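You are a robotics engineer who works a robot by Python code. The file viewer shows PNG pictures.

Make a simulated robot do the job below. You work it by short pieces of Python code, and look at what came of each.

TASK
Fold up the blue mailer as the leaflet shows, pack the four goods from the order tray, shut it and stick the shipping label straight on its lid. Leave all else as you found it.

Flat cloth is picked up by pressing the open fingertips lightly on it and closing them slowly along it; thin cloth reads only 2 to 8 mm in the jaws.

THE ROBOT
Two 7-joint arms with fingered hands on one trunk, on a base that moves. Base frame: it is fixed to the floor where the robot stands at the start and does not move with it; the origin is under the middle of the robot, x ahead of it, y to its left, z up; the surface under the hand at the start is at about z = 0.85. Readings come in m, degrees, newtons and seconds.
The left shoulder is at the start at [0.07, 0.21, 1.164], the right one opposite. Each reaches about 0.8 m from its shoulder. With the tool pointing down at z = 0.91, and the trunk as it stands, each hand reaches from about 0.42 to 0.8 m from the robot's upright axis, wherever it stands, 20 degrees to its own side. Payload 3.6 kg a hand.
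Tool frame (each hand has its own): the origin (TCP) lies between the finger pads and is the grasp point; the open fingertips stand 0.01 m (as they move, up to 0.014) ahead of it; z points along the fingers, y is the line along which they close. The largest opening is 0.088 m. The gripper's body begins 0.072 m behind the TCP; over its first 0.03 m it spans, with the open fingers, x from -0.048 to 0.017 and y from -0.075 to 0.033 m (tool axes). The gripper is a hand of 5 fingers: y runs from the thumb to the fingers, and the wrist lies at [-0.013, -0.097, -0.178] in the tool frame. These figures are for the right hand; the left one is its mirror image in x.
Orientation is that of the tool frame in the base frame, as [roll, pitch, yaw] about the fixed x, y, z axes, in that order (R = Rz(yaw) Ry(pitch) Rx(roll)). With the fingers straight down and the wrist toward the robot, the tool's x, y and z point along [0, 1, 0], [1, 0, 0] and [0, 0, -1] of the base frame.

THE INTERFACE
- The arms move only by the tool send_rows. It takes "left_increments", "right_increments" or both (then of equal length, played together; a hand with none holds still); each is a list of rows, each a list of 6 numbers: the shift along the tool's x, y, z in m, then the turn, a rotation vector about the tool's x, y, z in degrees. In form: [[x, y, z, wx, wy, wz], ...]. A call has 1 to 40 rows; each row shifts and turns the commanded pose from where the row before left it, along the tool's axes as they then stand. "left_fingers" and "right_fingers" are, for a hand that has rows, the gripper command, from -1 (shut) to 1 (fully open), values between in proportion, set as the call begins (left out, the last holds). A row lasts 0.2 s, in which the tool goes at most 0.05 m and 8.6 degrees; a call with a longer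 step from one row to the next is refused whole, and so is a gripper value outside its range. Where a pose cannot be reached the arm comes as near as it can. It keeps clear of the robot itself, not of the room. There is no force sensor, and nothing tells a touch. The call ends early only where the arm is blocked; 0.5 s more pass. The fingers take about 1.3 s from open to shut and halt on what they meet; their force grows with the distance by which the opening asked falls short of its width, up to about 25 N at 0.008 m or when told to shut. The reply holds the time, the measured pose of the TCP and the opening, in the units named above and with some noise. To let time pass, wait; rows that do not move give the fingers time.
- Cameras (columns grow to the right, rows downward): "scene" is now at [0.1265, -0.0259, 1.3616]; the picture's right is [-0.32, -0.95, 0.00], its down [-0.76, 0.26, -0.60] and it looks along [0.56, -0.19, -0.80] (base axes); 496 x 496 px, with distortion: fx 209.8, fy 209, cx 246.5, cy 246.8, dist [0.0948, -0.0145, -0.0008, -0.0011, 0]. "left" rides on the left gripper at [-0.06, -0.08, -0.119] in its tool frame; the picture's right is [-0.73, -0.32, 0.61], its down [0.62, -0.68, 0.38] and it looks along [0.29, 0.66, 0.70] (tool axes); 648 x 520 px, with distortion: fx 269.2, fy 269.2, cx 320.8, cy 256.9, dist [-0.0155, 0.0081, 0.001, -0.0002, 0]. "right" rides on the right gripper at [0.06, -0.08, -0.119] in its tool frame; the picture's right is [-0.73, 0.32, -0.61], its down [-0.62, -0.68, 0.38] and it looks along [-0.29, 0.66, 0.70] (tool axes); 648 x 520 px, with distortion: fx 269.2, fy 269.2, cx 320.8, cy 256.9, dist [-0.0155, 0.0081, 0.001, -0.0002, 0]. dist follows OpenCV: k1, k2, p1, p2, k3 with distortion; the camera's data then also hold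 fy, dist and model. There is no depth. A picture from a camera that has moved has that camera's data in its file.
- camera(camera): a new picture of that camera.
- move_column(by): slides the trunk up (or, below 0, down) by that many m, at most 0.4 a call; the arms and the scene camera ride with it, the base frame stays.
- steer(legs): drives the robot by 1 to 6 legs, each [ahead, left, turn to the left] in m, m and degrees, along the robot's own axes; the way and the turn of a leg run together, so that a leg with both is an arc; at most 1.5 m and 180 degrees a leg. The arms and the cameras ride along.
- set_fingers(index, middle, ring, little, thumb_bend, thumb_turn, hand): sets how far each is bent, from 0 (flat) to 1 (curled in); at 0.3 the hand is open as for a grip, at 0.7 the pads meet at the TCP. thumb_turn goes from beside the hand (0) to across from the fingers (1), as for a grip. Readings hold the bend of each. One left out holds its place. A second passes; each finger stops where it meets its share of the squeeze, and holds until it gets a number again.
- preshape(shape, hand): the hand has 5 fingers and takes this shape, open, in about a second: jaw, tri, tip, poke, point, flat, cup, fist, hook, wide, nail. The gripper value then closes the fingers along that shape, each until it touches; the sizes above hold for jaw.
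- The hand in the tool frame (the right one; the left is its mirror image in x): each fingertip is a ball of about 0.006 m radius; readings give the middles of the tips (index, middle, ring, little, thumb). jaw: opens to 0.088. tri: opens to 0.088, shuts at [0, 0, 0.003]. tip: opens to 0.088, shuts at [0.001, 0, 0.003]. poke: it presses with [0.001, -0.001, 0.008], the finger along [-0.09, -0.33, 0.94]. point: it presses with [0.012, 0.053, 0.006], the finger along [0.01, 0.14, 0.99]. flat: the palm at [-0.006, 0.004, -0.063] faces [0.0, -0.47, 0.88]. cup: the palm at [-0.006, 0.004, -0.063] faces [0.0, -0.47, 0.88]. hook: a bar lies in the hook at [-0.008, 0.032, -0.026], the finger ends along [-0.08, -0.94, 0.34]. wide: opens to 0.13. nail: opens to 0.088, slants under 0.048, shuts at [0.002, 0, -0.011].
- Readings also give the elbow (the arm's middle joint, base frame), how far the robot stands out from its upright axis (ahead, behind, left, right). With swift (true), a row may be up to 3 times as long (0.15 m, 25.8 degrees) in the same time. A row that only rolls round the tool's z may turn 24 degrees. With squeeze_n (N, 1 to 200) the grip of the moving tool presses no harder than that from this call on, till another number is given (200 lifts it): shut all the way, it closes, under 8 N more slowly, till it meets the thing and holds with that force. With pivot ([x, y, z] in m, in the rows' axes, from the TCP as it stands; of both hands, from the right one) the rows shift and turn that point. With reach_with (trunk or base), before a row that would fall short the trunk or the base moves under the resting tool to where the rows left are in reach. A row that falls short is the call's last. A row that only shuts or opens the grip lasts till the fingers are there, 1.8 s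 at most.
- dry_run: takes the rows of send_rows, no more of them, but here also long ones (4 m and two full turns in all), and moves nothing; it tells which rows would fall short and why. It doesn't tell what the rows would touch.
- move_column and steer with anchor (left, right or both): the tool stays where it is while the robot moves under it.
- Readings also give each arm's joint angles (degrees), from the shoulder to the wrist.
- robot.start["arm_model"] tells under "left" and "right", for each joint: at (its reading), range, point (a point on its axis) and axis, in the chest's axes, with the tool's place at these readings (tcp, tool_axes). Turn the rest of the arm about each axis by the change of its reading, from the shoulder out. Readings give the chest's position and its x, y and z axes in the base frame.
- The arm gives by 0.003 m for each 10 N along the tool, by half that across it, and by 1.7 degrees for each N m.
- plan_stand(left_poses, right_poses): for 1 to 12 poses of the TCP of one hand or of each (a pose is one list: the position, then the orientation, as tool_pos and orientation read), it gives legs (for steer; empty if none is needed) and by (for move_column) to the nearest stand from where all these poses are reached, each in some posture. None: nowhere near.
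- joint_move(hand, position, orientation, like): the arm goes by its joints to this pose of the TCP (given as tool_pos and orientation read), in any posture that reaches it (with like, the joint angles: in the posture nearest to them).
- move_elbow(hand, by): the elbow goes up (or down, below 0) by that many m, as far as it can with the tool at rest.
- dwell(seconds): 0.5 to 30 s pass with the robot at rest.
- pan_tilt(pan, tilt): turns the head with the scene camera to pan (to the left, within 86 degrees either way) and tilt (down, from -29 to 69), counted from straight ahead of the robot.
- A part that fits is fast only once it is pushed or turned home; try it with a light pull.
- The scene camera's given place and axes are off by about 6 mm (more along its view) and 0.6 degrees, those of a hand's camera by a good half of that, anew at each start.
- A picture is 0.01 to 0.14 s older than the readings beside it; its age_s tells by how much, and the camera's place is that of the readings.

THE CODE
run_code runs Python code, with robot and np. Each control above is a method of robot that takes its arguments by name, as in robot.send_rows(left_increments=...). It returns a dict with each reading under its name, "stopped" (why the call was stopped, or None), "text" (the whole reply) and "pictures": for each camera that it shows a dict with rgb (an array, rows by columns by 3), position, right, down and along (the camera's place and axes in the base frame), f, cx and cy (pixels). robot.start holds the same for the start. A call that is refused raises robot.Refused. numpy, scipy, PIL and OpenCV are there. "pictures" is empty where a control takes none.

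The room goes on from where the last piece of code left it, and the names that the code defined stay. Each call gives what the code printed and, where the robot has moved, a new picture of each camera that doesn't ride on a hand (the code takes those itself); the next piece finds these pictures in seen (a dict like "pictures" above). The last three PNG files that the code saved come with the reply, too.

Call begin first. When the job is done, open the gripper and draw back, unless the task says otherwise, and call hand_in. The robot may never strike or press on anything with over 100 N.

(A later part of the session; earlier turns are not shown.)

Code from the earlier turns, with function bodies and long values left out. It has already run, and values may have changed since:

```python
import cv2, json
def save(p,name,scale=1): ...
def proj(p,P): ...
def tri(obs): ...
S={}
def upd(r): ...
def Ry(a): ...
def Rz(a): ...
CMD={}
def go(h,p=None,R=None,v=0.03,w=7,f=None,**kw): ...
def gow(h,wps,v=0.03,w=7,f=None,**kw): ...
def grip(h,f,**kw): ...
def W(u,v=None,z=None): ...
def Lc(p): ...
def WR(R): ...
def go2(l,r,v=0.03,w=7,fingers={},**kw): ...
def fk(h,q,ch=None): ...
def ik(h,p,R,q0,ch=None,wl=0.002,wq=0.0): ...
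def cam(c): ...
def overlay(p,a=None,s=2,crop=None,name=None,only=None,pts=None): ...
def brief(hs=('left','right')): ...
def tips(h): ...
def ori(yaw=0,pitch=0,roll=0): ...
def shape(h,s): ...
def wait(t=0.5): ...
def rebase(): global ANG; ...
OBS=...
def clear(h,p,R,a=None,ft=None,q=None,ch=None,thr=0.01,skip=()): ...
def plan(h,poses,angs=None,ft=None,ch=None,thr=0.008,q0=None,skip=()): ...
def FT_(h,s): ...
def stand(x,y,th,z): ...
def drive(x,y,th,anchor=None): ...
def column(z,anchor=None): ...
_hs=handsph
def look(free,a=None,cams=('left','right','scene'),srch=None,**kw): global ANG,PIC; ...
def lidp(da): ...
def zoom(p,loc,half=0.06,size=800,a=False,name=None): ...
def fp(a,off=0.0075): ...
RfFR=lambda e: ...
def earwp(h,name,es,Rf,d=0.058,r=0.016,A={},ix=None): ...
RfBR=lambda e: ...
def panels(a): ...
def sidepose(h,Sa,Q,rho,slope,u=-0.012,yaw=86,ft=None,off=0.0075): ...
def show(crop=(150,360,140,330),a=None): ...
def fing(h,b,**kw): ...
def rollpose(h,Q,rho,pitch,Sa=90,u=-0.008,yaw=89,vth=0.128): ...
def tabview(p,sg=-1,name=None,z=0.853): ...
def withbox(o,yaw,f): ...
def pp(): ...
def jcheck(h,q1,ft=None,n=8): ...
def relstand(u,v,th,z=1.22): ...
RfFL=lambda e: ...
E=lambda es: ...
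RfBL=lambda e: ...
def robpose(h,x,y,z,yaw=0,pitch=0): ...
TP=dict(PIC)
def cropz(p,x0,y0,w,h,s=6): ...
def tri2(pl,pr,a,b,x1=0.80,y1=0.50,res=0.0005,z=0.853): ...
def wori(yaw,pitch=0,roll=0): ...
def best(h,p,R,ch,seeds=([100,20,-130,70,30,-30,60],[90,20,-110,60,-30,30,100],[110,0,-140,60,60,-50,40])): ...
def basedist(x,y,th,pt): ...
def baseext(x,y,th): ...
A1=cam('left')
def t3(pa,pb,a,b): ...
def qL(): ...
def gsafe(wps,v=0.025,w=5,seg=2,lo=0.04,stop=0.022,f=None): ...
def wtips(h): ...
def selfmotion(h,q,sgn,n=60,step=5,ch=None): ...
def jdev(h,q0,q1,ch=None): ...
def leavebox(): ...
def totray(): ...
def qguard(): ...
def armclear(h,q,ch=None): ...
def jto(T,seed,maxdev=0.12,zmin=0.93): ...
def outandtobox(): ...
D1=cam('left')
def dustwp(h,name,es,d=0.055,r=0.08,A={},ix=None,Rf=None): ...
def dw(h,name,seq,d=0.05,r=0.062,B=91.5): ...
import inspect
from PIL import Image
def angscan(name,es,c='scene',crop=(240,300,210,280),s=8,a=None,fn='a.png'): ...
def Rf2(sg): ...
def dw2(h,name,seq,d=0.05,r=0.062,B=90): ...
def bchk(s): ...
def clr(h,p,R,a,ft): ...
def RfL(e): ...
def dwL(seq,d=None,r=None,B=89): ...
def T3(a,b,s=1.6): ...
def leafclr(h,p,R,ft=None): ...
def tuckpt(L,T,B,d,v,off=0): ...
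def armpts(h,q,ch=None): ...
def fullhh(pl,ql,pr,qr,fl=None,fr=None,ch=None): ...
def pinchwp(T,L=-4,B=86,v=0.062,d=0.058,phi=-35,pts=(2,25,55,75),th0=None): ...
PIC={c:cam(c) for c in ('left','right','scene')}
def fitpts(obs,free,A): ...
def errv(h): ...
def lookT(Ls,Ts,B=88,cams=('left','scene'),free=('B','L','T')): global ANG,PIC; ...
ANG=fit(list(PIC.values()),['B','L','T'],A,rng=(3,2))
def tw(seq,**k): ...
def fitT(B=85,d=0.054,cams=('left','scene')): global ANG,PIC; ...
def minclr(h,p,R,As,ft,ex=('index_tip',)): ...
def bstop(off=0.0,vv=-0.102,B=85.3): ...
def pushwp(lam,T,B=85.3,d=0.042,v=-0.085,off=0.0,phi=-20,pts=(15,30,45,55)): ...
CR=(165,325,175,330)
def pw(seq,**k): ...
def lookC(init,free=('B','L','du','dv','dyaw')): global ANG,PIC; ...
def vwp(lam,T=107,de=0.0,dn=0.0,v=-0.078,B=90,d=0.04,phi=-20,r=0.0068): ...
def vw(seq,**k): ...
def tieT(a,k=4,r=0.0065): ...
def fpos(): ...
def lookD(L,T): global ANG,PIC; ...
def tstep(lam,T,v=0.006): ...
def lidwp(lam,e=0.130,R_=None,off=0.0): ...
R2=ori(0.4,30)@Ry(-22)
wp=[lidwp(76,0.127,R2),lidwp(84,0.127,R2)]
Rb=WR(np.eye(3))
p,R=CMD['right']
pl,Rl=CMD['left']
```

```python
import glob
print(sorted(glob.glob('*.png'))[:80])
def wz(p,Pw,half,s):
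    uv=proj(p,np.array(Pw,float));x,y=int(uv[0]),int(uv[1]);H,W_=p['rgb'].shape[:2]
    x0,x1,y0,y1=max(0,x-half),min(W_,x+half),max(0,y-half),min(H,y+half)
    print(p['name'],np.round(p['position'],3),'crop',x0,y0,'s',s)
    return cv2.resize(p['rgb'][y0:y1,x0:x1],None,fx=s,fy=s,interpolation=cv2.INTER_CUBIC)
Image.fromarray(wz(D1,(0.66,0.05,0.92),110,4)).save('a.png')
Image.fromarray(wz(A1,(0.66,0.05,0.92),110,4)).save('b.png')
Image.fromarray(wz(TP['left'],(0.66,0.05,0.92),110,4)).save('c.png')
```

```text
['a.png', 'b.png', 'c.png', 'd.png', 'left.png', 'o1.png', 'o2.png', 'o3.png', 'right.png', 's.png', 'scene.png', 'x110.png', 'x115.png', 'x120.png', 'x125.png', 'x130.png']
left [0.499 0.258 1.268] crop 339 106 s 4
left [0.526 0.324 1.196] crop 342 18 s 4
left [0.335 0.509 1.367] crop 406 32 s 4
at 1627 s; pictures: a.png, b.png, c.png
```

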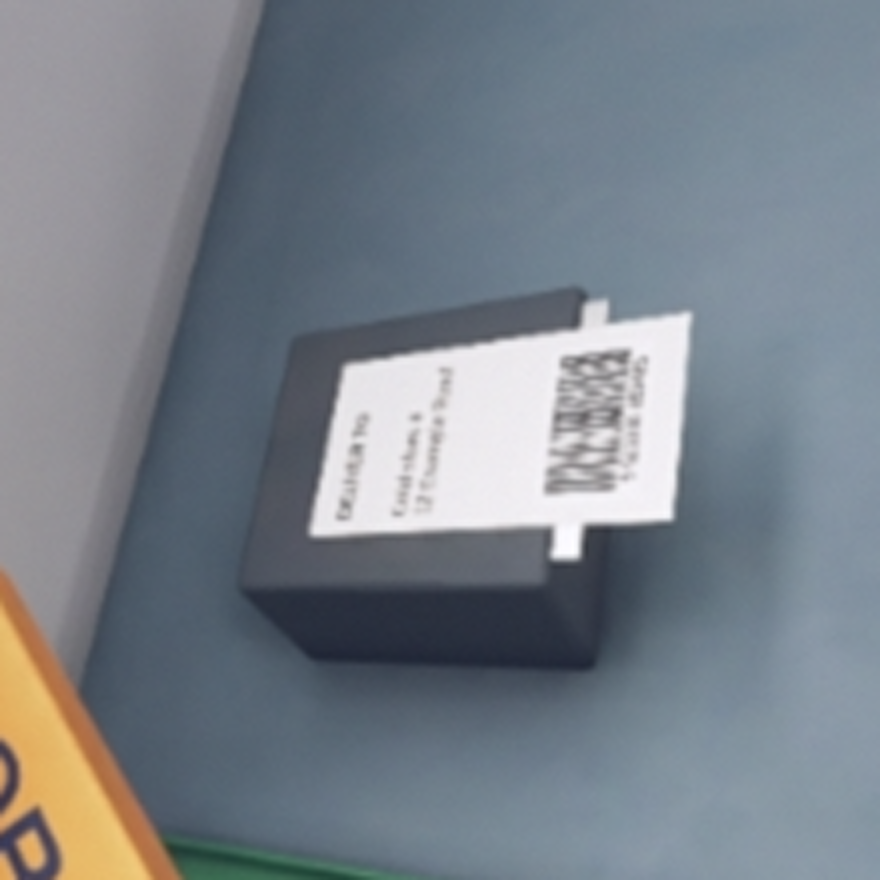

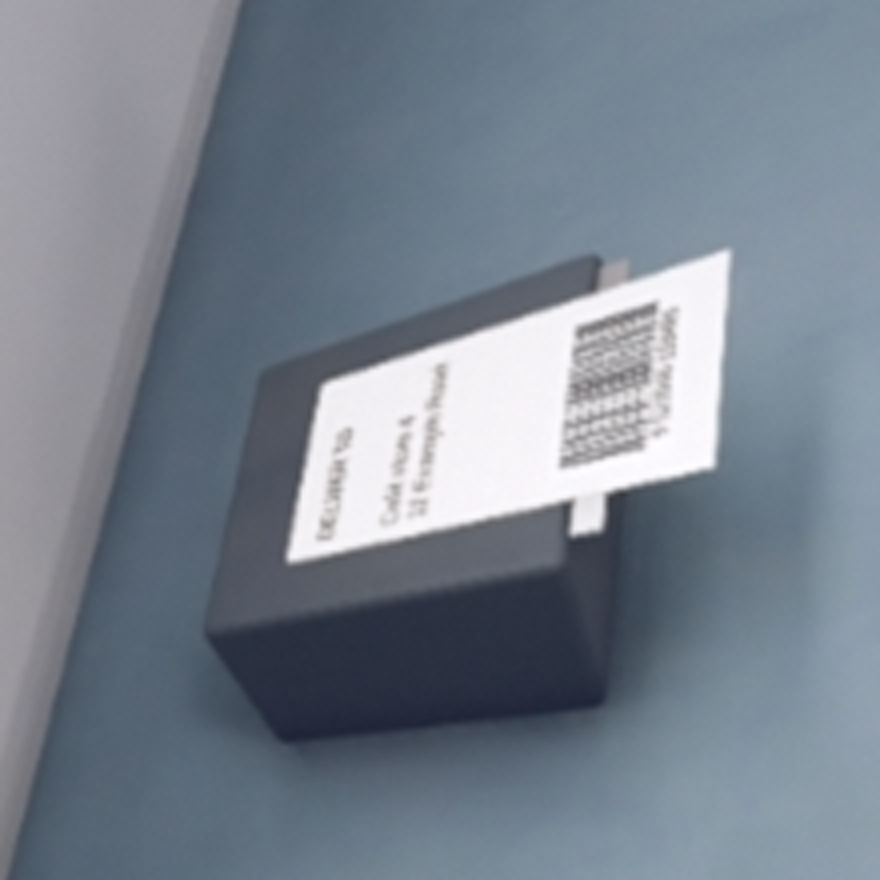

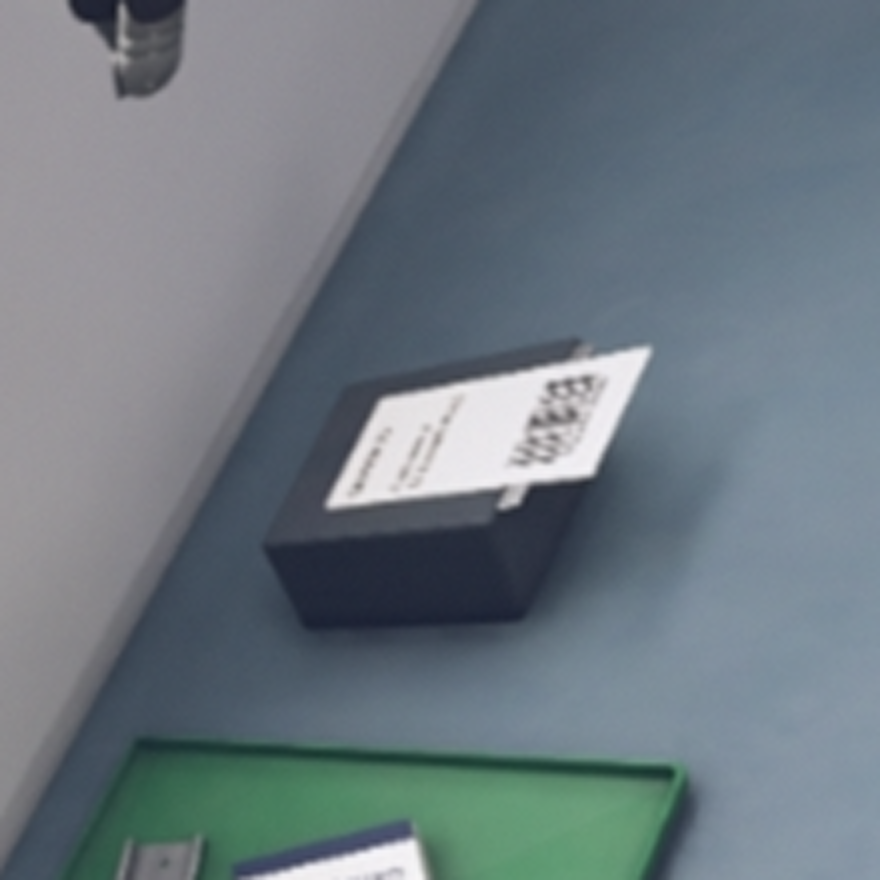

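```python
def T3v(a,b,c):
    X,e=tri([(D1,(a[0]+339*4,a[1]+106*4),4),(A1,(b[0]+342*4,b[1]+18*4),4),(TP['left'],(c[0]+406*4,c[1]+32*4),4)]);return X,np.round(np.array(e)*1000,1)
LB={}
for n,a,b,c in [('FR',(346,364),(324,381),(384,397)),('NR',(691,313),(731,249),(652,346)),('NL',(674,520),(716,466),(595,476)),('FL',(310,535),(287,563),(327,506)),
   ('dFR',(295,337),(262,374),(346,387)),('dNR',(582,287),(598,255),(580,338)),('dFL',(240,588),(206,634),(264,545)),('dNL',(545,585),(562,570),(495,522)),('barL',(580,558),(603,533),(520,503)),('baseNL',(596,666),(606,706),(524,618)),('baseFL',(313,660),(282,742),(303,627))]:
    X,e=T3v(a,b,c);LB[n]=X;print(n,X.round(4),e)
print(np.linalg.norm(LB['FR']-LB['NR']),np.linalg.norm(LB['NL']-LB['NR']),np.degrees(np.arctan2(*(LB['FR']-LB['NR']+LB['FL']-LB['NL'])[1::-1])))
```

```text
FR [0.7068 0.0143 0.9228] [0.3 0.5 0.5]
NR [0.5928 0.0036 0.9232] [0.5 0.3 0.7]
NL [0.5845 0.0776 0.9205] [0.2 0.5 0.5]
FL [0.6988 0.0909 0.9226] [0.2 0.3 0.4]
dFR [ 0.7397 -0.0067  0.9148] [0.4 0.4 0.5]
dNR [ 0.6298 -0.0161  0.9171] [0.3 0.4 0.7]
dFL [0.7224 0.1144 0.9199] [0.2 0.4 0.2]
dNL [0.6163 0.1006 0.9163] [0.4 0.8 1.2]
barL [0.6076 0.0925 0.92  ] [0.4 0.8 0.6]
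baseNL [0.6155 0.1024 0.8489] [0.9 1.2 0.8]
baseFL [0.7207 0.1171 0.8529] [1.3 0.3 1.2]
0.11448787312869195 0.0745580222821499 5.993196839685116
at 1627 s; pictures: none, as the robot has not moved
```

```python
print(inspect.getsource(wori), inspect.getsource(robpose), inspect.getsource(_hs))
LN=np.array([0.5886,0.0406,0.922]);LYAW=6.0
def LP(a,l,z=0): return LN+Rz(LYAW)@np.array([a,l,z])
ftTR=FT_('right','tri')
def labpose(psi=45,pitch=60,a=0.013,l=-0.012,back=0,dz=0):
    R=wori(LYAW+psi,pitch);return (LP(a,l,dz)-R@np.array([0,0,0.003])-back*(Rz(LYAW+psi)@np.array([1.,0,0])),R)
res=[]
for x in (0.0,0.04,0.08):
  for y in (-0.40,-0.30,-0.20):
    for th in (6,20,35,50):
      b=bchk((x,y,th))
      if min(b[0])<0.06 or b[1]>0.255: continue
      for z in (1.15,1.25):
        ch=stand(x,y,th,z);w=labpose()
        best=None
        for q0 in ([40,30,-70,80,0,20,90],[60,40,-100,70,60,-20,0],[30,30,-60,80,-90,-40,150]):
            q,e,m=ik('right',*w,np.array(q0,float),ch)
            if e<0.002 and (best is None or m>best[1]): best=(q,m)
        if best:
            q,m=best;pts=fk('right',q,ch)[2]
            res.append((round(m),x,y,th,z,np.round(q).astype(int).tolist(),round(armclear('right',q,ch),3),np.round(pts[3],2).tolist()))
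res.sort(reverse=True)
for r in res[:25]: print(r)
```

```text
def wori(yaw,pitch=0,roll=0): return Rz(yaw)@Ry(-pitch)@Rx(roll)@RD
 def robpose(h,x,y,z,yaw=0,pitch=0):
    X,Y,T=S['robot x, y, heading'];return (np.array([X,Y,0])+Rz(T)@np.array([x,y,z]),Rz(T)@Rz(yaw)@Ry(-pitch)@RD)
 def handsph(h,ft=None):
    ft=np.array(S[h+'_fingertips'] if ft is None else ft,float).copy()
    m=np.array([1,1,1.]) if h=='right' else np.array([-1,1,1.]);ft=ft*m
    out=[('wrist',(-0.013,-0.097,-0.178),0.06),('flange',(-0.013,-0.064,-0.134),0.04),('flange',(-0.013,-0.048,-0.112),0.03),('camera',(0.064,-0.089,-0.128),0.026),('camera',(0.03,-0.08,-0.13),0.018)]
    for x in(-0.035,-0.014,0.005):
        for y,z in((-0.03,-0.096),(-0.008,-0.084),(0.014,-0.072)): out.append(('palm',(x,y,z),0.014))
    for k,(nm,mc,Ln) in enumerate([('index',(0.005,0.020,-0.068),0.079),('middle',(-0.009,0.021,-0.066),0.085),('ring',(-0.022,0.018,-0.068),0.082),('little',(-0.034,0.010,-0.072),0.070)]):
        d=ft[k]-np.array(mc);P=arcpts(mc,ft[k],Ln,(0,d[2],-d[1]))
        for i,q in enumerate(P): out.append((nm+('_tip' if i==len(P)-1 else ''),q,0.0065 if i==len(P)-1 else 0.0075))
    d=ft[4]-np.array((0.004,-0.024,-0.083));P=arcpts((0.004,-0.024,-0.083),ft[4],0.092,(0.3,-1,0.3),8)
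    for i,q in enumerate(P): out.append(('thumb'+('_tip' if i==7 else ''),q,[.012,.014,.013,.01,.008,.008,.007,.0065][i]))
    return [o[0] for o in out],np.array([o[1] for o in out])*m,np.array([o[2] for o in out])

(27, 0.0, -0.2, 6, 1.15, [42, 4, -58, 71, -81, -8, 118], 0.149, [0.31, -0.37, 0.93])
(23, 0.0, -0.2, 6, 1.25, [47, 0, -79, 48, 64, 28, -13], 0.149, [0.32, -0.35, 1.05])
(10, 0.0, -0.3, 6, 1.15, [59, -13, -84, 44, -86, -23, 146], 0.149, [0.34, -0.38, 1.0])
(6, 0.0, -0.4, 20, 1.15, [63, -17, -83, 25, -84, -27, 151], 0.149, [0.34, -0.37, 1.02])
at 1627 s; pictures: none, as the robot has not moved
```

```python
def boxclr(h,q,ch=None):
    A=Lc(armpts(h,q,ch));d=np.maximum(np.abs(A-[0,0,0.89])-[0.08,0.122,0.042],0);return float(np.linalg.norm(d,axis=1).min()-0.055)
res=[]
for y in (-0.25,-0.18,-0.11,-0.04):
  for th in (-6,6,16):
    xs=[x for x in np.arange(0.04,-0.08,-0.005) if bchk((x,y,th))[1]<=0.25 and min(bchk((x,y,th))[0])>=0.06]
    if not xs: continue
    x=round(float(xs[0]),3)
    for z in (1.2,1.27):
      for psi in (35,45):
        ch=stand(x,y,th,z);w=labpose(psi)
        for q0 in ([40,10,-60,70,-80,-10,110],[47,0,-79,48,64,28,-13]):
            q,e,m=ik('right',*w,np.array(q0,float),ch)
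            if e<0.002: res.append((round(m),x,y,th,z,psi,np.round(q).astype(int).tolist(),round(armclear('right',q,ch),3),round(boxclr('right',q,ch),3),np.round(fk('right',q,ch)[2][3],2).tolist()))
res.sort(reverse=True)
for r in res[:40]: print(r)
```

```text
(60, -0.035, -0.04, 16, 1.2, 45, [31, 37, -51, 84, 43, 15, 4], 0.148, 0.005, [0.28, -0.34, 0.99])
(53, -0.035, -0.04, 16, 1.27, 45, [32, 32, -58, 69, 39, 28, 9], 0.144, 0.053, [0.29, -0.32, 1.05])
(53, -0.035, -0.04, 16, 1.2, 35, [22, 30, -38, 89, 80, 10, -44], 0.115, 0.013, [0.25, -0.32, 0.95])
(52, -0.035, -0.04, 16, 1.27, 35, [25, 29, -50, 75, 58, 23, -18], 0.113, 0.054, [0.26, -0.31, 1.03])
(51, -0.01, -0.04, 6, 1.2, 45, [39, 28, -62, 81, 45, 15, 3], 0.148, 0.004, [0.28, -0.34, 0.99])
(50, -0.03, -0.11, 16, 1.2, 45, [34, 27, -53, 80, 57, 13, -14], 0.149, -0.014, [0.3, -0.36, 0.98])
(46, -0.01, -0.04, 6, 1.27, 45, [38, 23, -68, 65, 38, 28, 9], 0.144, 0.053, [0.28, -0.32, 1.05])
(46, -0.03, -0.11, 16, 1.27, 45, [36, 23, -62, 64, 47, 26, -2], 0.147, 0.039, [0.3, -0.34, 1.04])
(44, -0.01, -0.04, 6, 1.27, 35, [32, 21, -60, 71, 58, 23, -19], 0.113, 0.054, [0.26, -0.31, 1.03])
(44, -0.01, -0.04, 6, 1.2, 45, [29, 21, -44, 81, -19, 12, 54], 0.145, 0.01, [0.25, -0.32, 0.95])
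(44, -0.01, -0.04, 6, 1.2, 35, [27, 21, -46, 86, 76, 8, -43], 0.115, 0.017, [0.24, -0.31, 0.95])
(43, -0.03, -0.11, 16, 1.27, 35, [30, 20, -55, 69, 69, 25, -31], 0.115, 0.039, [0.28, -0.33, 1.02])
(42, -0.03, -0.11, 16, 1.2, 35, [25, 19, -40, 84, 94, 10, -65], 0.116, -0.002, [0.26, -0.33, 0.94])
(41, 0.0, -0.11, 6, 1.2, 45, [40, 18, -63, 77, 61, 13, -18], 0.149, -0.013, [0.3, -0.36, 0.98])
(41, -0.02, -0.18, 16, 1.2, 45, [38, 18, -56, 73, 73, 14, -33], 0.149, -0.02, [0.32, -0.37, 0.97])
(41, -0.03, -0.11, 16, 1.2, 35, [24, 18, -39, 84, -86, -10, 115], 0.116, -0.001, [0.26, -0.33, 0.94])
(40, -0.01, -0.04, 6, 1.2, 35, [35, 27, -61, 86, -89, -18, 132], 0.116, 0.002, [0.27, -0.34, 0.98])
(39, -0.035, -0.04, 16, 1.2, 35, [29, 36, -51, 89, -89, -19, 133], 0.116, 0.004, [0.27, -0.34, 0.98])
(37, 0.0, -0.11, 6, 1.27, 45, [40, 14, -70, 60, 46, 26, -1], 0.147, 0.039, [0.3, -0.34, 1.04])
(37, 0.0, -0.11, 6, 1.2, 35, [32, 14, -55, 81, -84, -15, 116], 0.116, -0.015, [0.27, -0.34, 0.95])
(37, 0.0, -0.11, 6, 1.2, 35, [32, 14, -56, 81, 97, 16, -64], 0.116, -0.016, [0.28, -0.34, 0.95])
(37, -0.02, -0.18, 16, 1.27, 45, [41, 14, -68, 56, 58, 28, -12], 0.149, 0.034, [0.32, -0.35, 1.05])
(36, -0.02, -0.18, 16, 1.2, 35, [33, 13, -52, 76, 101, 20, -69], 0.116, -0.028, [0.3, -0.36, 0.96])
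(36, -0.02, -0.18, 16, 1.2, 35, [33, 13, -52, 76, -79, -21, 112], 0.116, -0.027, [0.3, -0.36, 0.96])
(35, 0.0, -0.11, 6, 1.27, 35, [36, 12, -68, 65, 73, 27, -32], 0.116, 0.042, [0.29, -0.33, 1.03])
(35, 0.0, -0.11, 6, 1.2, 45, [30, 12, -46, 77, -14, 8, 44], 0.148, -0.012, [0.27, -0.34, 0.95])
(34, -0.02, -0.18, 16, 1.27, 35, [37, 11, -64, 60, 80, 30, -38], 0.116, 0.037, [0.3, -0.34, 1.03])
(32, 0.005, -0.18, 6, 1.2, 45, [45, 9, -71, 68, 78, 18, -32], 0.149, -0.009, [0.33, -0.38, 0.99])
(32, -0.04, -0.04, -6, 1.2, 35, [49, 9, -73, 63, 65, 19, -15], 0.112, 0.048, [0.24, -0.3, 1.0])
(31, -0.015, -0.25, 16, 1.2, 45, [47, 8, -68, 61, 85, 21, -38], 0.149, -0.007, [0.34, -0.38, 1.0])
(31, -0.02, -0.18, 16, 1.27, 35, [42, 13, -76, 60, -89, -36, 141], 0.116, 0.043, [0.32, -0.34, 1.05])
(31, -0.04, -0.04, -6, 1.2, 45, [52, 8, -75, 55, 26, 24, 27], 0.14, 0.053, [0.26, -0.3, 1.02])
(31, -0.04, -0.04, -6, 1.2, 45, [51, 8, -73, 55, 24, 24, 29], 0.14, 0.052, [0.25, -0.3, 1.02])
(30, -0.015, -0.25, 16, 1.2, 45, [51, 9, -76, 61, -88, -25, 142], 0.149, -0.0, [0.35, -0.39, 1.01])
(29, 0.005, -0.18, 6, 1.2, 35, [41, 6, -68, 71, 101, 25, -63], 0.116, -0.016, [0.31, -0.36, 0.97])
(29, 0.005, -0.18, 6, 1.2, 35, [41, 6, -69, 71, -78, -25, 118], 0.116, -0.015, [0.31, -0.36, 0.98])
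(29, -0.02, -0.18, 16, 1.2, 45, [47, 22, -73, 73, -89, -24, 143], 0.149, -0.003, [0.35, -0.38, 1.01])
(28, -0.015, -0.25, 16, 1.2, 35, [45, 5, -68, 63, -75, -31, 119], 0.116, -0.007, [0.33, -0.37, 0.99])
(28, -0.015, -0.25, 16, 1.2, 35, [43, 5, -65, 63, 102, 29, -62], 0.116, -0.009, [0.32, -0.37, 0.98])
(27, 0.0, -0.11, 6, 1.27, 35, [44, 14, -83, 65, -92, -36, 145], 0.116, 0.05, [0.31, -0.34, 1.06])
at 1627 s; pictures: none, as the robot has not moved
```

```python
wl=robpose('left',0.43,0.22,1.22,-10,10);wr=robpose('right',0.43,-0.24,1.20,20,10)
plan('left',[wl]);plan('right',[wr])
go2([wl],[wr],v=0.04)
print(S['left_elbow'],S['right_elbow'],wtips('left')[:,2].min())
column(1.33)
X,Y,T_=S['robot x, y, heading']
drive(X-0.11,Y-0.02,16)
print(bchk(S['robot x, y, heading']))
drive(-0.135,-0.08,16)
print(bchk(S['robot x, y, heading']));brief()
```

```text
l [-0.089  0.124  1.22 ] [118  76 -95 140  72 -72  59] m4 | 
r [-0.062 -0.335  1.2  ] [ 124   85 -106  138   77  -61   39] m6 | 
left [-0.0879  0.126   1.2195] op 0.043 err [ 0.9  1.6 -0.5] [-0.2 -0.1 -0.1] q [103  76 -78 140  72 -76  57]
right [-0.0605 -0.3346  1.2013] op 0.0808 err [1.5 0.2 1.3] [0.1 0.1 0.2] q [ 141   84 -123  137   79  -59   39]
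[-0.0483, -0.1871, 1.3045] [0.2884, -1.1432, 1.31] 1.2134083649660063
None [-0.0158, -0.7133, 1.3306] []
None [-0.1285, -0.7331, 16.0] []
([0.194, 0.89], 0.084)
None [-0.1348, -0.088, 16.3] []
([0.43, 0.288], 0.145)
left [0.0255 0.714  1.2769] op 0.043 err [0. 0. 0.] [0. 0. 0.] q [104  76 -79 140  72 -76  57]
right [0.0067 0.2537 1.2562] op 0.0808 err [0. 0. 0.] [0. 0. 0.] q [ 140   84 -122  137   79  -59   39]
at 1638 s; pictures: scene
```

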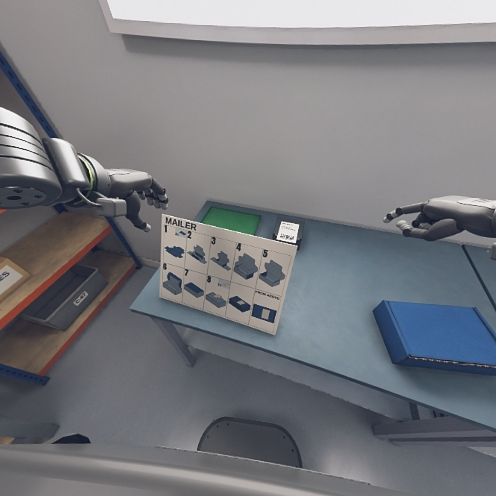

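```python
def leafview(p,name):
    O=OBS['leaflet'];a,b,c=O[0],O[1],O[3]
    s_=np.linspace(0.35,1.02,1100);t_=np.linspace(0.55,-0.02,700);Sg,Tg=np.meshgrid(s_,t_)
    Pw=a+Sg[...,None]*(b-a)+Tg[...,None]*(c-a);uv=proj(p,Pw).astype(np.float32)
    Image.fromarray(cv2.remap(p['rgb'],uv[...,0],uv[...,1],cv2.INTER_CUBIC)).save(name)
wr=(np.array([0.17,-0.20,1.04]),wori(45,15))
plan('right',[wr],thr=0.03)
gow('right',[(np.array([0.27,-0.25,1.12]),wori(38,12))])
p=cam('right');leafview(p,'a.png');save(p,'b.png') if False else Image.fromarray(p['rgb']).save('b.png')
leafview(cam('left'),'c.png')
```

```text
r [-0.161  0.309  1.04 ] [  69   98 -132  144  -55  -22  110] ERR 0.051 m0 | 
DRY: right hand would fall short: row 3, 4, 5, 6 (row 3: joint 4 at its end (1 is at the shoulder); short by 0.029 m and 1.0 degrees; the last pose is in reach with the trunk moved by -0.2 m; with reach_with the robot looks for a place from which the rows are in reach)
right fingertips at the last pose, as now bent (base frame): [[0.303, -0.209, 1.131], [0.262, -0.265, 1.166], [0.268, -0.277, 1.171], [0.273, -0.286, 1.174], [0.276, -0.225, 1.148]]
Traceback (most recent call last):
  File "code273", line 8, in <module>
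    gow('right',[(np.array([0.27,-0.25,1.12]),wori(38,12))])
    ~~~^^^^^^^^^^^^^^^^^^^^^^^^^^^^^^^^^^^^^^^^^^^^^^^^^^^^^
  File "code7", line 46, in gow
    return play(mkpaths({h:wps},v,w),{} if f is None else {h:f},**kw)
  File "code74", line 7, in play
    if not r['text'].startswith('every row is in reach'): print('DRY:',r['text'][:700]);raise RuntimeError('dry run failed')
                                                                                        ^^^^^^^^^^^^^^^^^^^^^^^^^^^^^^^^^^^^
RuntimeError: dry run failed
at 1638 s; pictures: scene
```

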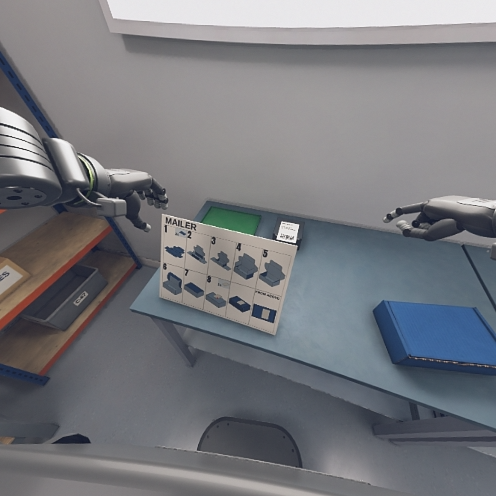

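```python
gow('right',[(np.array([0.32,-0.22,1.08]),wori(45,5))])
p=cam('right');leafview(p,'a.png');Image.fromarray(cv2.resize(p['rgb'],None,fx=1.6,fy=1.6,interpolation=cv2.INTER_CUBIC)).save('b.png')
leafview(cam('left'),'c.png')
```

```text
right [-0.0262  0.2472  1.08  ] op 0.0808 err [-0.3  5.1  0. ] [-0.  -0.1 -0.4] q [ 115   89 -134  138   51  -39   36]
at 1640 s; pictures: scene, a.png, b.png, c.png
```

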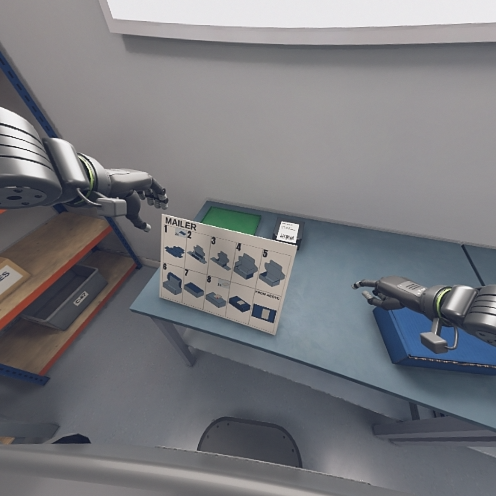

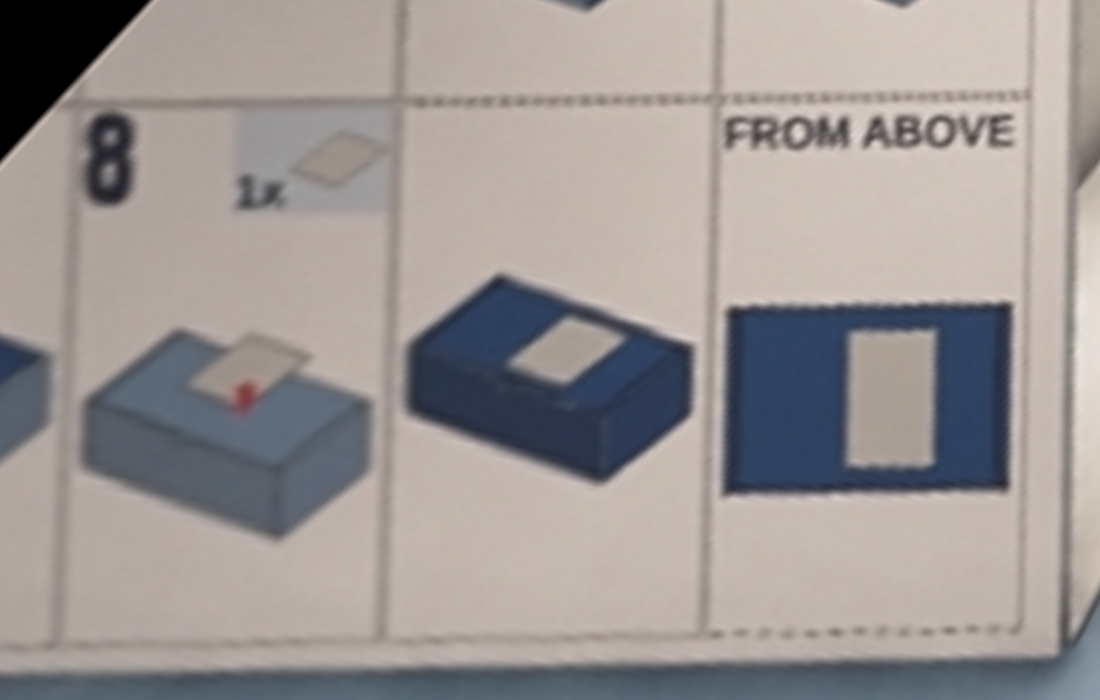

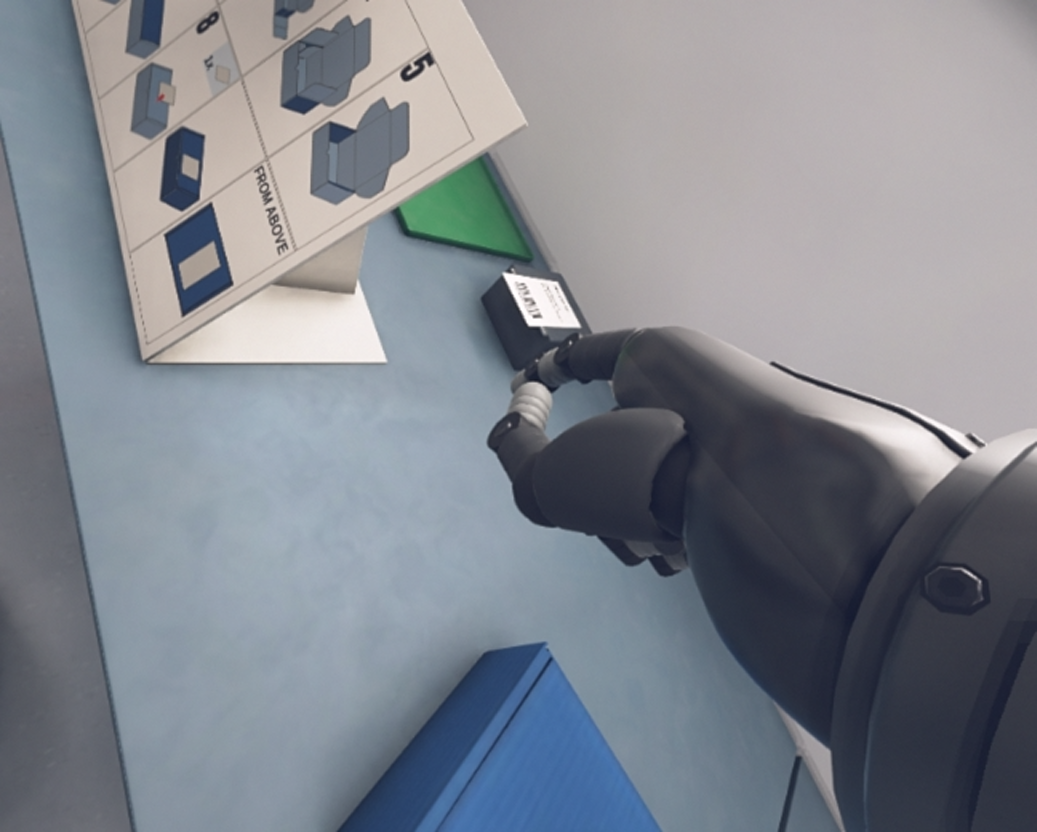

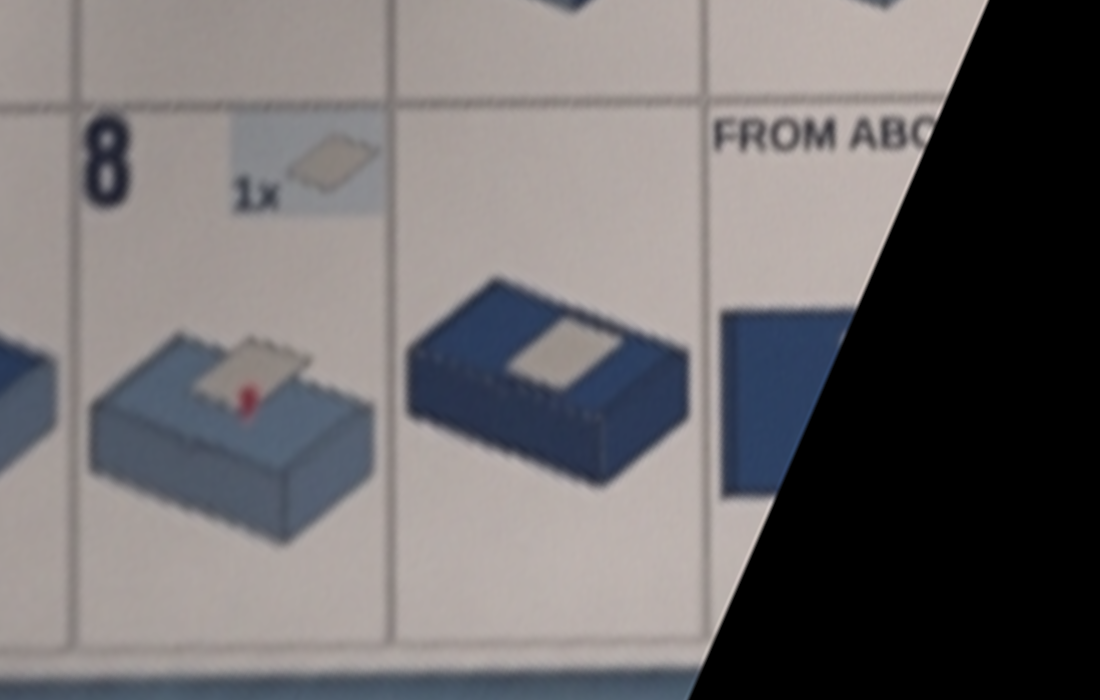

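```python
drive(-0.035,-0.055,16)
print(bchk(S['robot x, y, heading']))
column(1.29)
shape('right','tri');grip('right',-0.25)
ftTR=np.array(S['right_fingertips']);print(ftTR.round(4),S['right_opening'])
OBS['foot']=np.array([[0.247,-0.029,0.853],[0.44,-0.012,0.853],[0.40,0.405,0.853],[0.222,0.389,0.853]])
OBS['disp']=np.array([LB['dNL'],LB['dNR'],LB['dFR'],LB['dFL']])*[1,1,0]+[0,0,0.919]
OBS['dispF']=np.array([[0.6163,0.1006,0.919],[0.6298,-0.0161,0.919],[0.6298,-0.0161,0.85],[0.6163,0.1006,0.85]])
wp=[(np.array([0.50,-0.12,1.03]),wori(51,30)),labpose(45,50,back=0.07,dz=0.04),labpose(45,60,back=0.06,dz=0.005),labpose(45,60,back=0.03),labpose(45,60)]
q=None
for w in wp:
    q=plan('right',[w],q0=q,thr=0.03);print('     box',round(boxclr('right',q),3),'leaf',round(armclear('right',q),3))
```

```text
None [-0.0325, -0.0533, 15.9] []
([0.422, 0.209], 0.249)
None [-0.0336, -0.0524, 1.2919] []
[[ 0.0076  0.0222  0.0029]
 [-0.007   0.0223  0.0034]
 [-0.0215 -0.0057 -0.0458]
 [-0.0307 -0.0068 -0.052 ]
 [ 0.0003 -0.0231  0.004 ]] 0.0326
r [0.177 0.279 1.03 ] [ 59  76 -87 120   0 -12  74] m24 | 
     box 0.156 leaf 0.189
r [0.261 0.349 0.964] [ 54  51 -95  92 -88 -31 156] m16 | 
     box 0.075 leaf 0.138
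r [0.269 0.355 0.928] [  51   42 -101   75 -100  -49  169] m3 | 
     box 0.043 leaf 0.154
r [0.295 0.371 0.923] [  53   36 -102   68 -100  -49  172] m0 | middle_tip/disp:31 middle_tip/dispF:31 index_tip/disp:40 index_tip/dispF:40
     box 0.056 leaf 0.15
r [0.32  0.387 0.923] [  59   30 -112   62  -91  -52  172] ERR 0.004 m0 | middle_tip/disp:17 middle_tip/dispF:17 index_tip/dispF:23 index_tip/disp:23 thumb_tip/dispF:23 thumb_tip/disp:28 ring/disp:30 ring/dispF:30
     box 0.078 leaf 0.14
at 1647 s; pictures: scene
```

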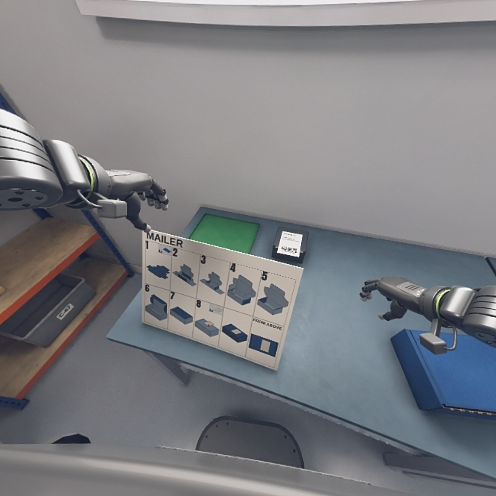

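```python
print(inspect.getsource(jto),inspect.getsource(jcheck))
wpre=labpose(45,55,back=0.08,dz=0.07)
qt,e,m=ik('right',*wpre,np.array([32,45,-58,90,39,28,9.]));print(qt.round(),e,m,boxclr('right',qt))
q0=np.array(S['right_joint angles'])
for t in np.linspace(0,1,7):
    q=q0+(qt-q0)*t;P_,R_,pts=fk('right',q);print(np.round(P_,3),round(leafclr('right',P_,R_),3),round(armclear('right',q),3),round(boxclr('right',q),3),clear('right',P_,R_,q=q,thr=0.03))
q=qt
for w in wp[2:]:
    q=plan('right',[w],q0=q,thr=0.03);print('     box',round(boxclr('right',q),3),'leaf',round(armclear('right',q),3))
```

```text
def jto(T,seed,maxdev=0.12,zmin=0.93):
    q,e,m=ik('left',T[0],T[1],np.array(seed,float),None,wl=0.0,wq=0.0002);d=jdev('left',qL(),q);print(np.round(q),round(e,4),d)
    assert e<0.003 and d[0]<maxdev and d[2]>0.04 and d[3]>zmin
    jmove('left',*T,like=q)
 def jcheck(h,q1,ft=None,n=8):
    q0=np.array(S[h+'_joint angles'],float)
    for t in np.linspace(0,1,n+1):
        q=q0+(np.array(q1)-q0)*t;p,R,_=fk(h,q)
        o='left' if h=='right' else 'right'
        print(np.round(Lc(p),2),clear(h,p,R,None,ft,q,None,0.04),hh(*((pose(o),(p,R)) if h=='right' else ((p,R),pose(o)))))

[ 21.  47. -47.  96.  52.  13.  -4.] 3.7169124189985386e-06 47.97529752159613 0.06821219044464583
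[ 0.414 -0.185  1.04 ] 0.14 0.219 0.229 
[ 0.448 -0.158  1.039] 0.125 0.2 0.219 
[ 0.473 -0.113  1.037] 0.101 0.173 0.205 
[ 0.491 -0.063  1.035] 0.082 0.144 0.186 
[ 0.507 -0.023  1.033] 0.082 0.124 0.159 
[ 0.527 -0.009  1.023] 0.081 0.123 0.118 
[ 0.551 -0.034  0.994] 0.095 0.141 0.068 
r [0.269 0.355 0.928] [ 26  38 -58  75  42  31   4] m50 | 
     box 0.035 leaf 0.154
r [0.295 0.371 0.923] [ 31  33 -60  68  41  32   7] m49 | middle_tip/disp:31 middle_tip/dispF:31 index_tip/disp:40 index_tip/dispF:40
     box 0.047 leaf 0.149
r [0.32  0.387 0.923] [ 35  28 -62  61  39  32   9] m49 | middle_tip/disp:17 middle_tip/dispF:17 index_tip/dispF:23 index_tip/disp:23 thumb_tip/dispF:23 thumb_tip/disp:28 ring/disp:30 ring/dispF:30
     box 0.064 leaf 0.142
at 1647 s; pictures: none, as the robot has not moved
```

```python
wps=[]
for t in np.linspace(0,1,7)[1:-1]:
    P_,R_,pts=fk('right',q0+(qt-q0)*t);P_=P_.copy();P_[1]=min(P_[1],-0.05) if t>0.4 else P_[1];wps.append((P_,R_))
wps.append(wpre)
gow('right',wps,v=0.025,w=5)
def qR(): return np.array(S['right_joint angles'],float)
print(S['right_elbow'],boxclr('right',qR()),armclear('right',qR()))
def labmodel(N=None,yaw=None):
    N=LN if N is None else N;R=Rz(LYAW if yaw is None else yaw)
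    return np.array([N+R@np.array([a,l,0]) for a,l in((0,-.0375),(.1145,-.0375),(.1145,.0375),(0,.0375))])
def drawpoly(p,V,s=1.6,crop=None,name=None):
    im=cv2.resize(p['rgb'],None,fx=s,fy=s,interpolation=cv2.INTER_CUBIC)
    if V is not None:
        V=np.vstack([V,V[:1]]);D=np.vstack([np.linspace(V[i],V[i+1],8) for i in range(len(V)-1)]);uv=(proj(p,D)+0.5)*s-0.5
        for i in range(len(uv)-1):
            if np.abs(uv[i:i+2]).max()<5000: cv2.line(im,tuple(np.round(uv[i]*8).astype(int)),tuple(np.round(uv[i+1]*8).astype(int)),(255,0,0),1,cv2.LINE_AA,3)
    if crop: im=im[int(crop[2]*s):int(crop[3]*s),int(crop[0]*s):int(crop[1]*s)]
    if name: Image.fromarray(im).save(name)
    return im
V1=cam('right');drawpoly(V1,labmodel(),name='c.png');drawpoly(cam('scene'),labmodel(),s=5,crop=(240,420,200,380),name='a.png');
```

```text
right [0.255  0.3458 0.9959] op 0.0327 err [2.5 1.7 2.2] [ 0.1 -0.1  0.2] q [ 15  42 -37  97  18   8  24]
[0.2269, -0.3991, 1.0662] 0.0638065009637597 0.13798355681295113
at 1652 s; pictures: scene, c.png, a.png
```

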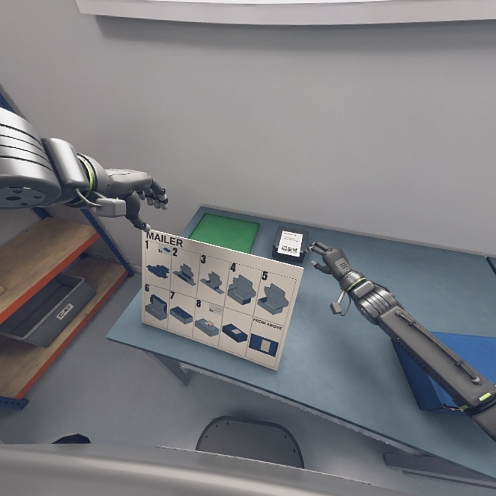

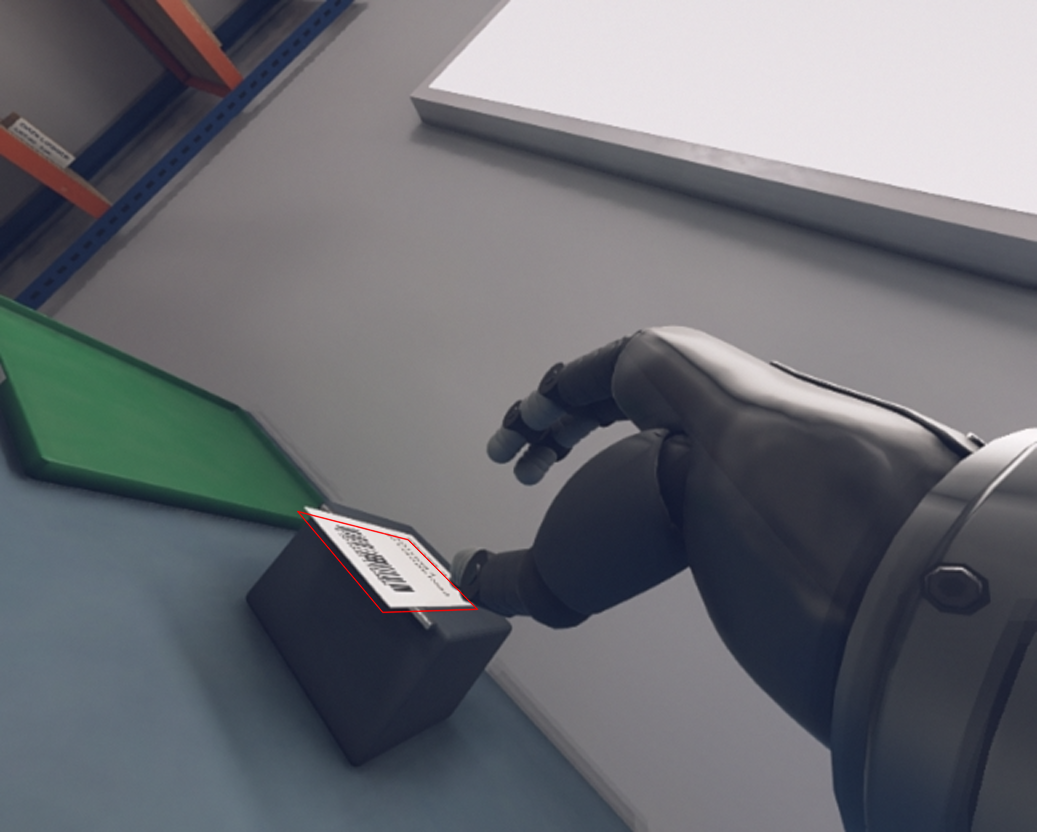

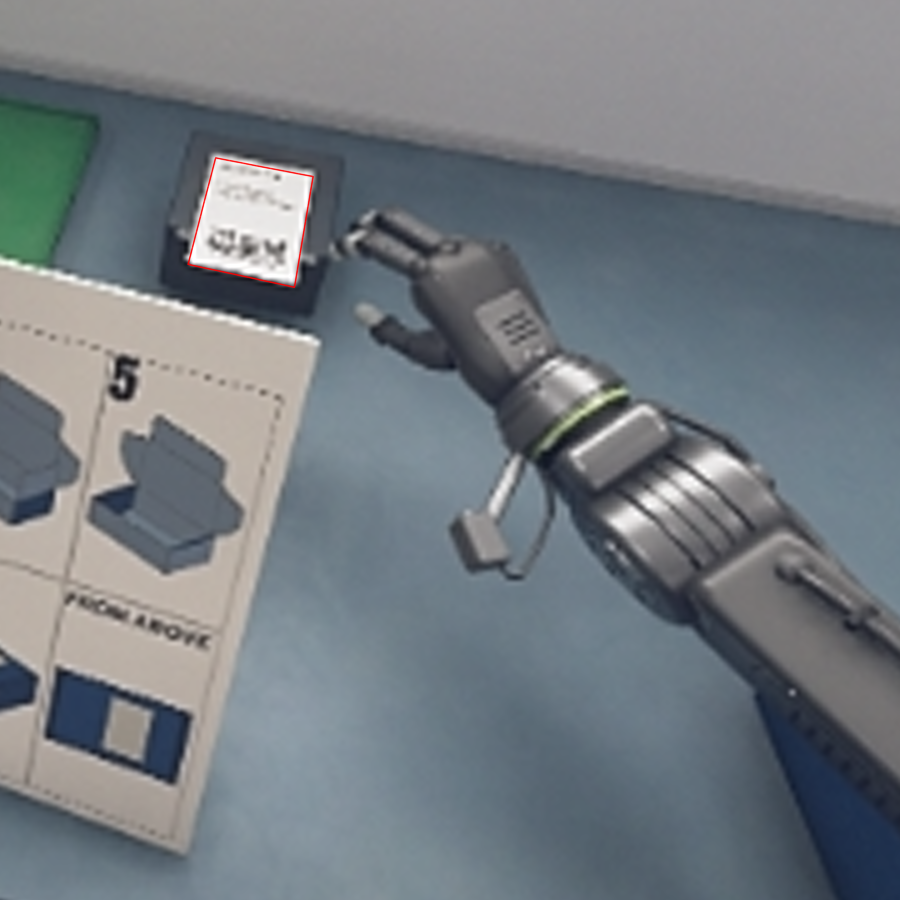

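```python
LN[2]=0.9238
upd(robot.move_elbow(hand='right',by=0.05));print(S['right_elbow'],qR(),boxclr('right',qR()))
gow('right',[labpose(45,58,back=0.055,dz=0.035)],v=0.015,w=4)
print(S['right_elbow'],boxclr('right',qR()))
if boxclr('right',qR())<0.055: upd(robot.move_elbow(hand='right',by=0.04));print(S['right_elbow'],qR(),boxclr('right',qR()))
gow('right',[labpose(45,60,back=0.04,dz=0.003)],v=0.012,w=4)
print(S['right_elbow'],boxclr('right',qR()))
V2=cam('right');drawpoly(V2,labmodel(),s=3,crop=(130,480,170,480),name='c.png');drawpoly(cam('scene'),labmodel(),s=5,crop=(240,420,200,380),name='a.png');
```

```text
[0.2637, -0.4154, 1.1161] [ 29.7  51.  -60.2  97.1  73.2  19.  -19.9] 0.07405189374173488
right [0.2741 0.3607 0.9612] op 0.0327 err [0.6 3.4 0.8] [-0.2 -0.2  0. ] q [ 34  44 -67  85  63  27 -10]
[0.2793, -0.3866, 1.0989] 0.0569916038272766
right [0.2857 0.368  0.9286] op 0.0327 err [-0.5  2.7  0.3] [-0.2 -0.1  0.1] q [ 36  38 -72  73  57  35  -4]
[0.2859, -0.3551, 1.0858] 0.04628561583676045
at 1655 s; pictures: scene, c.png, a.png
```

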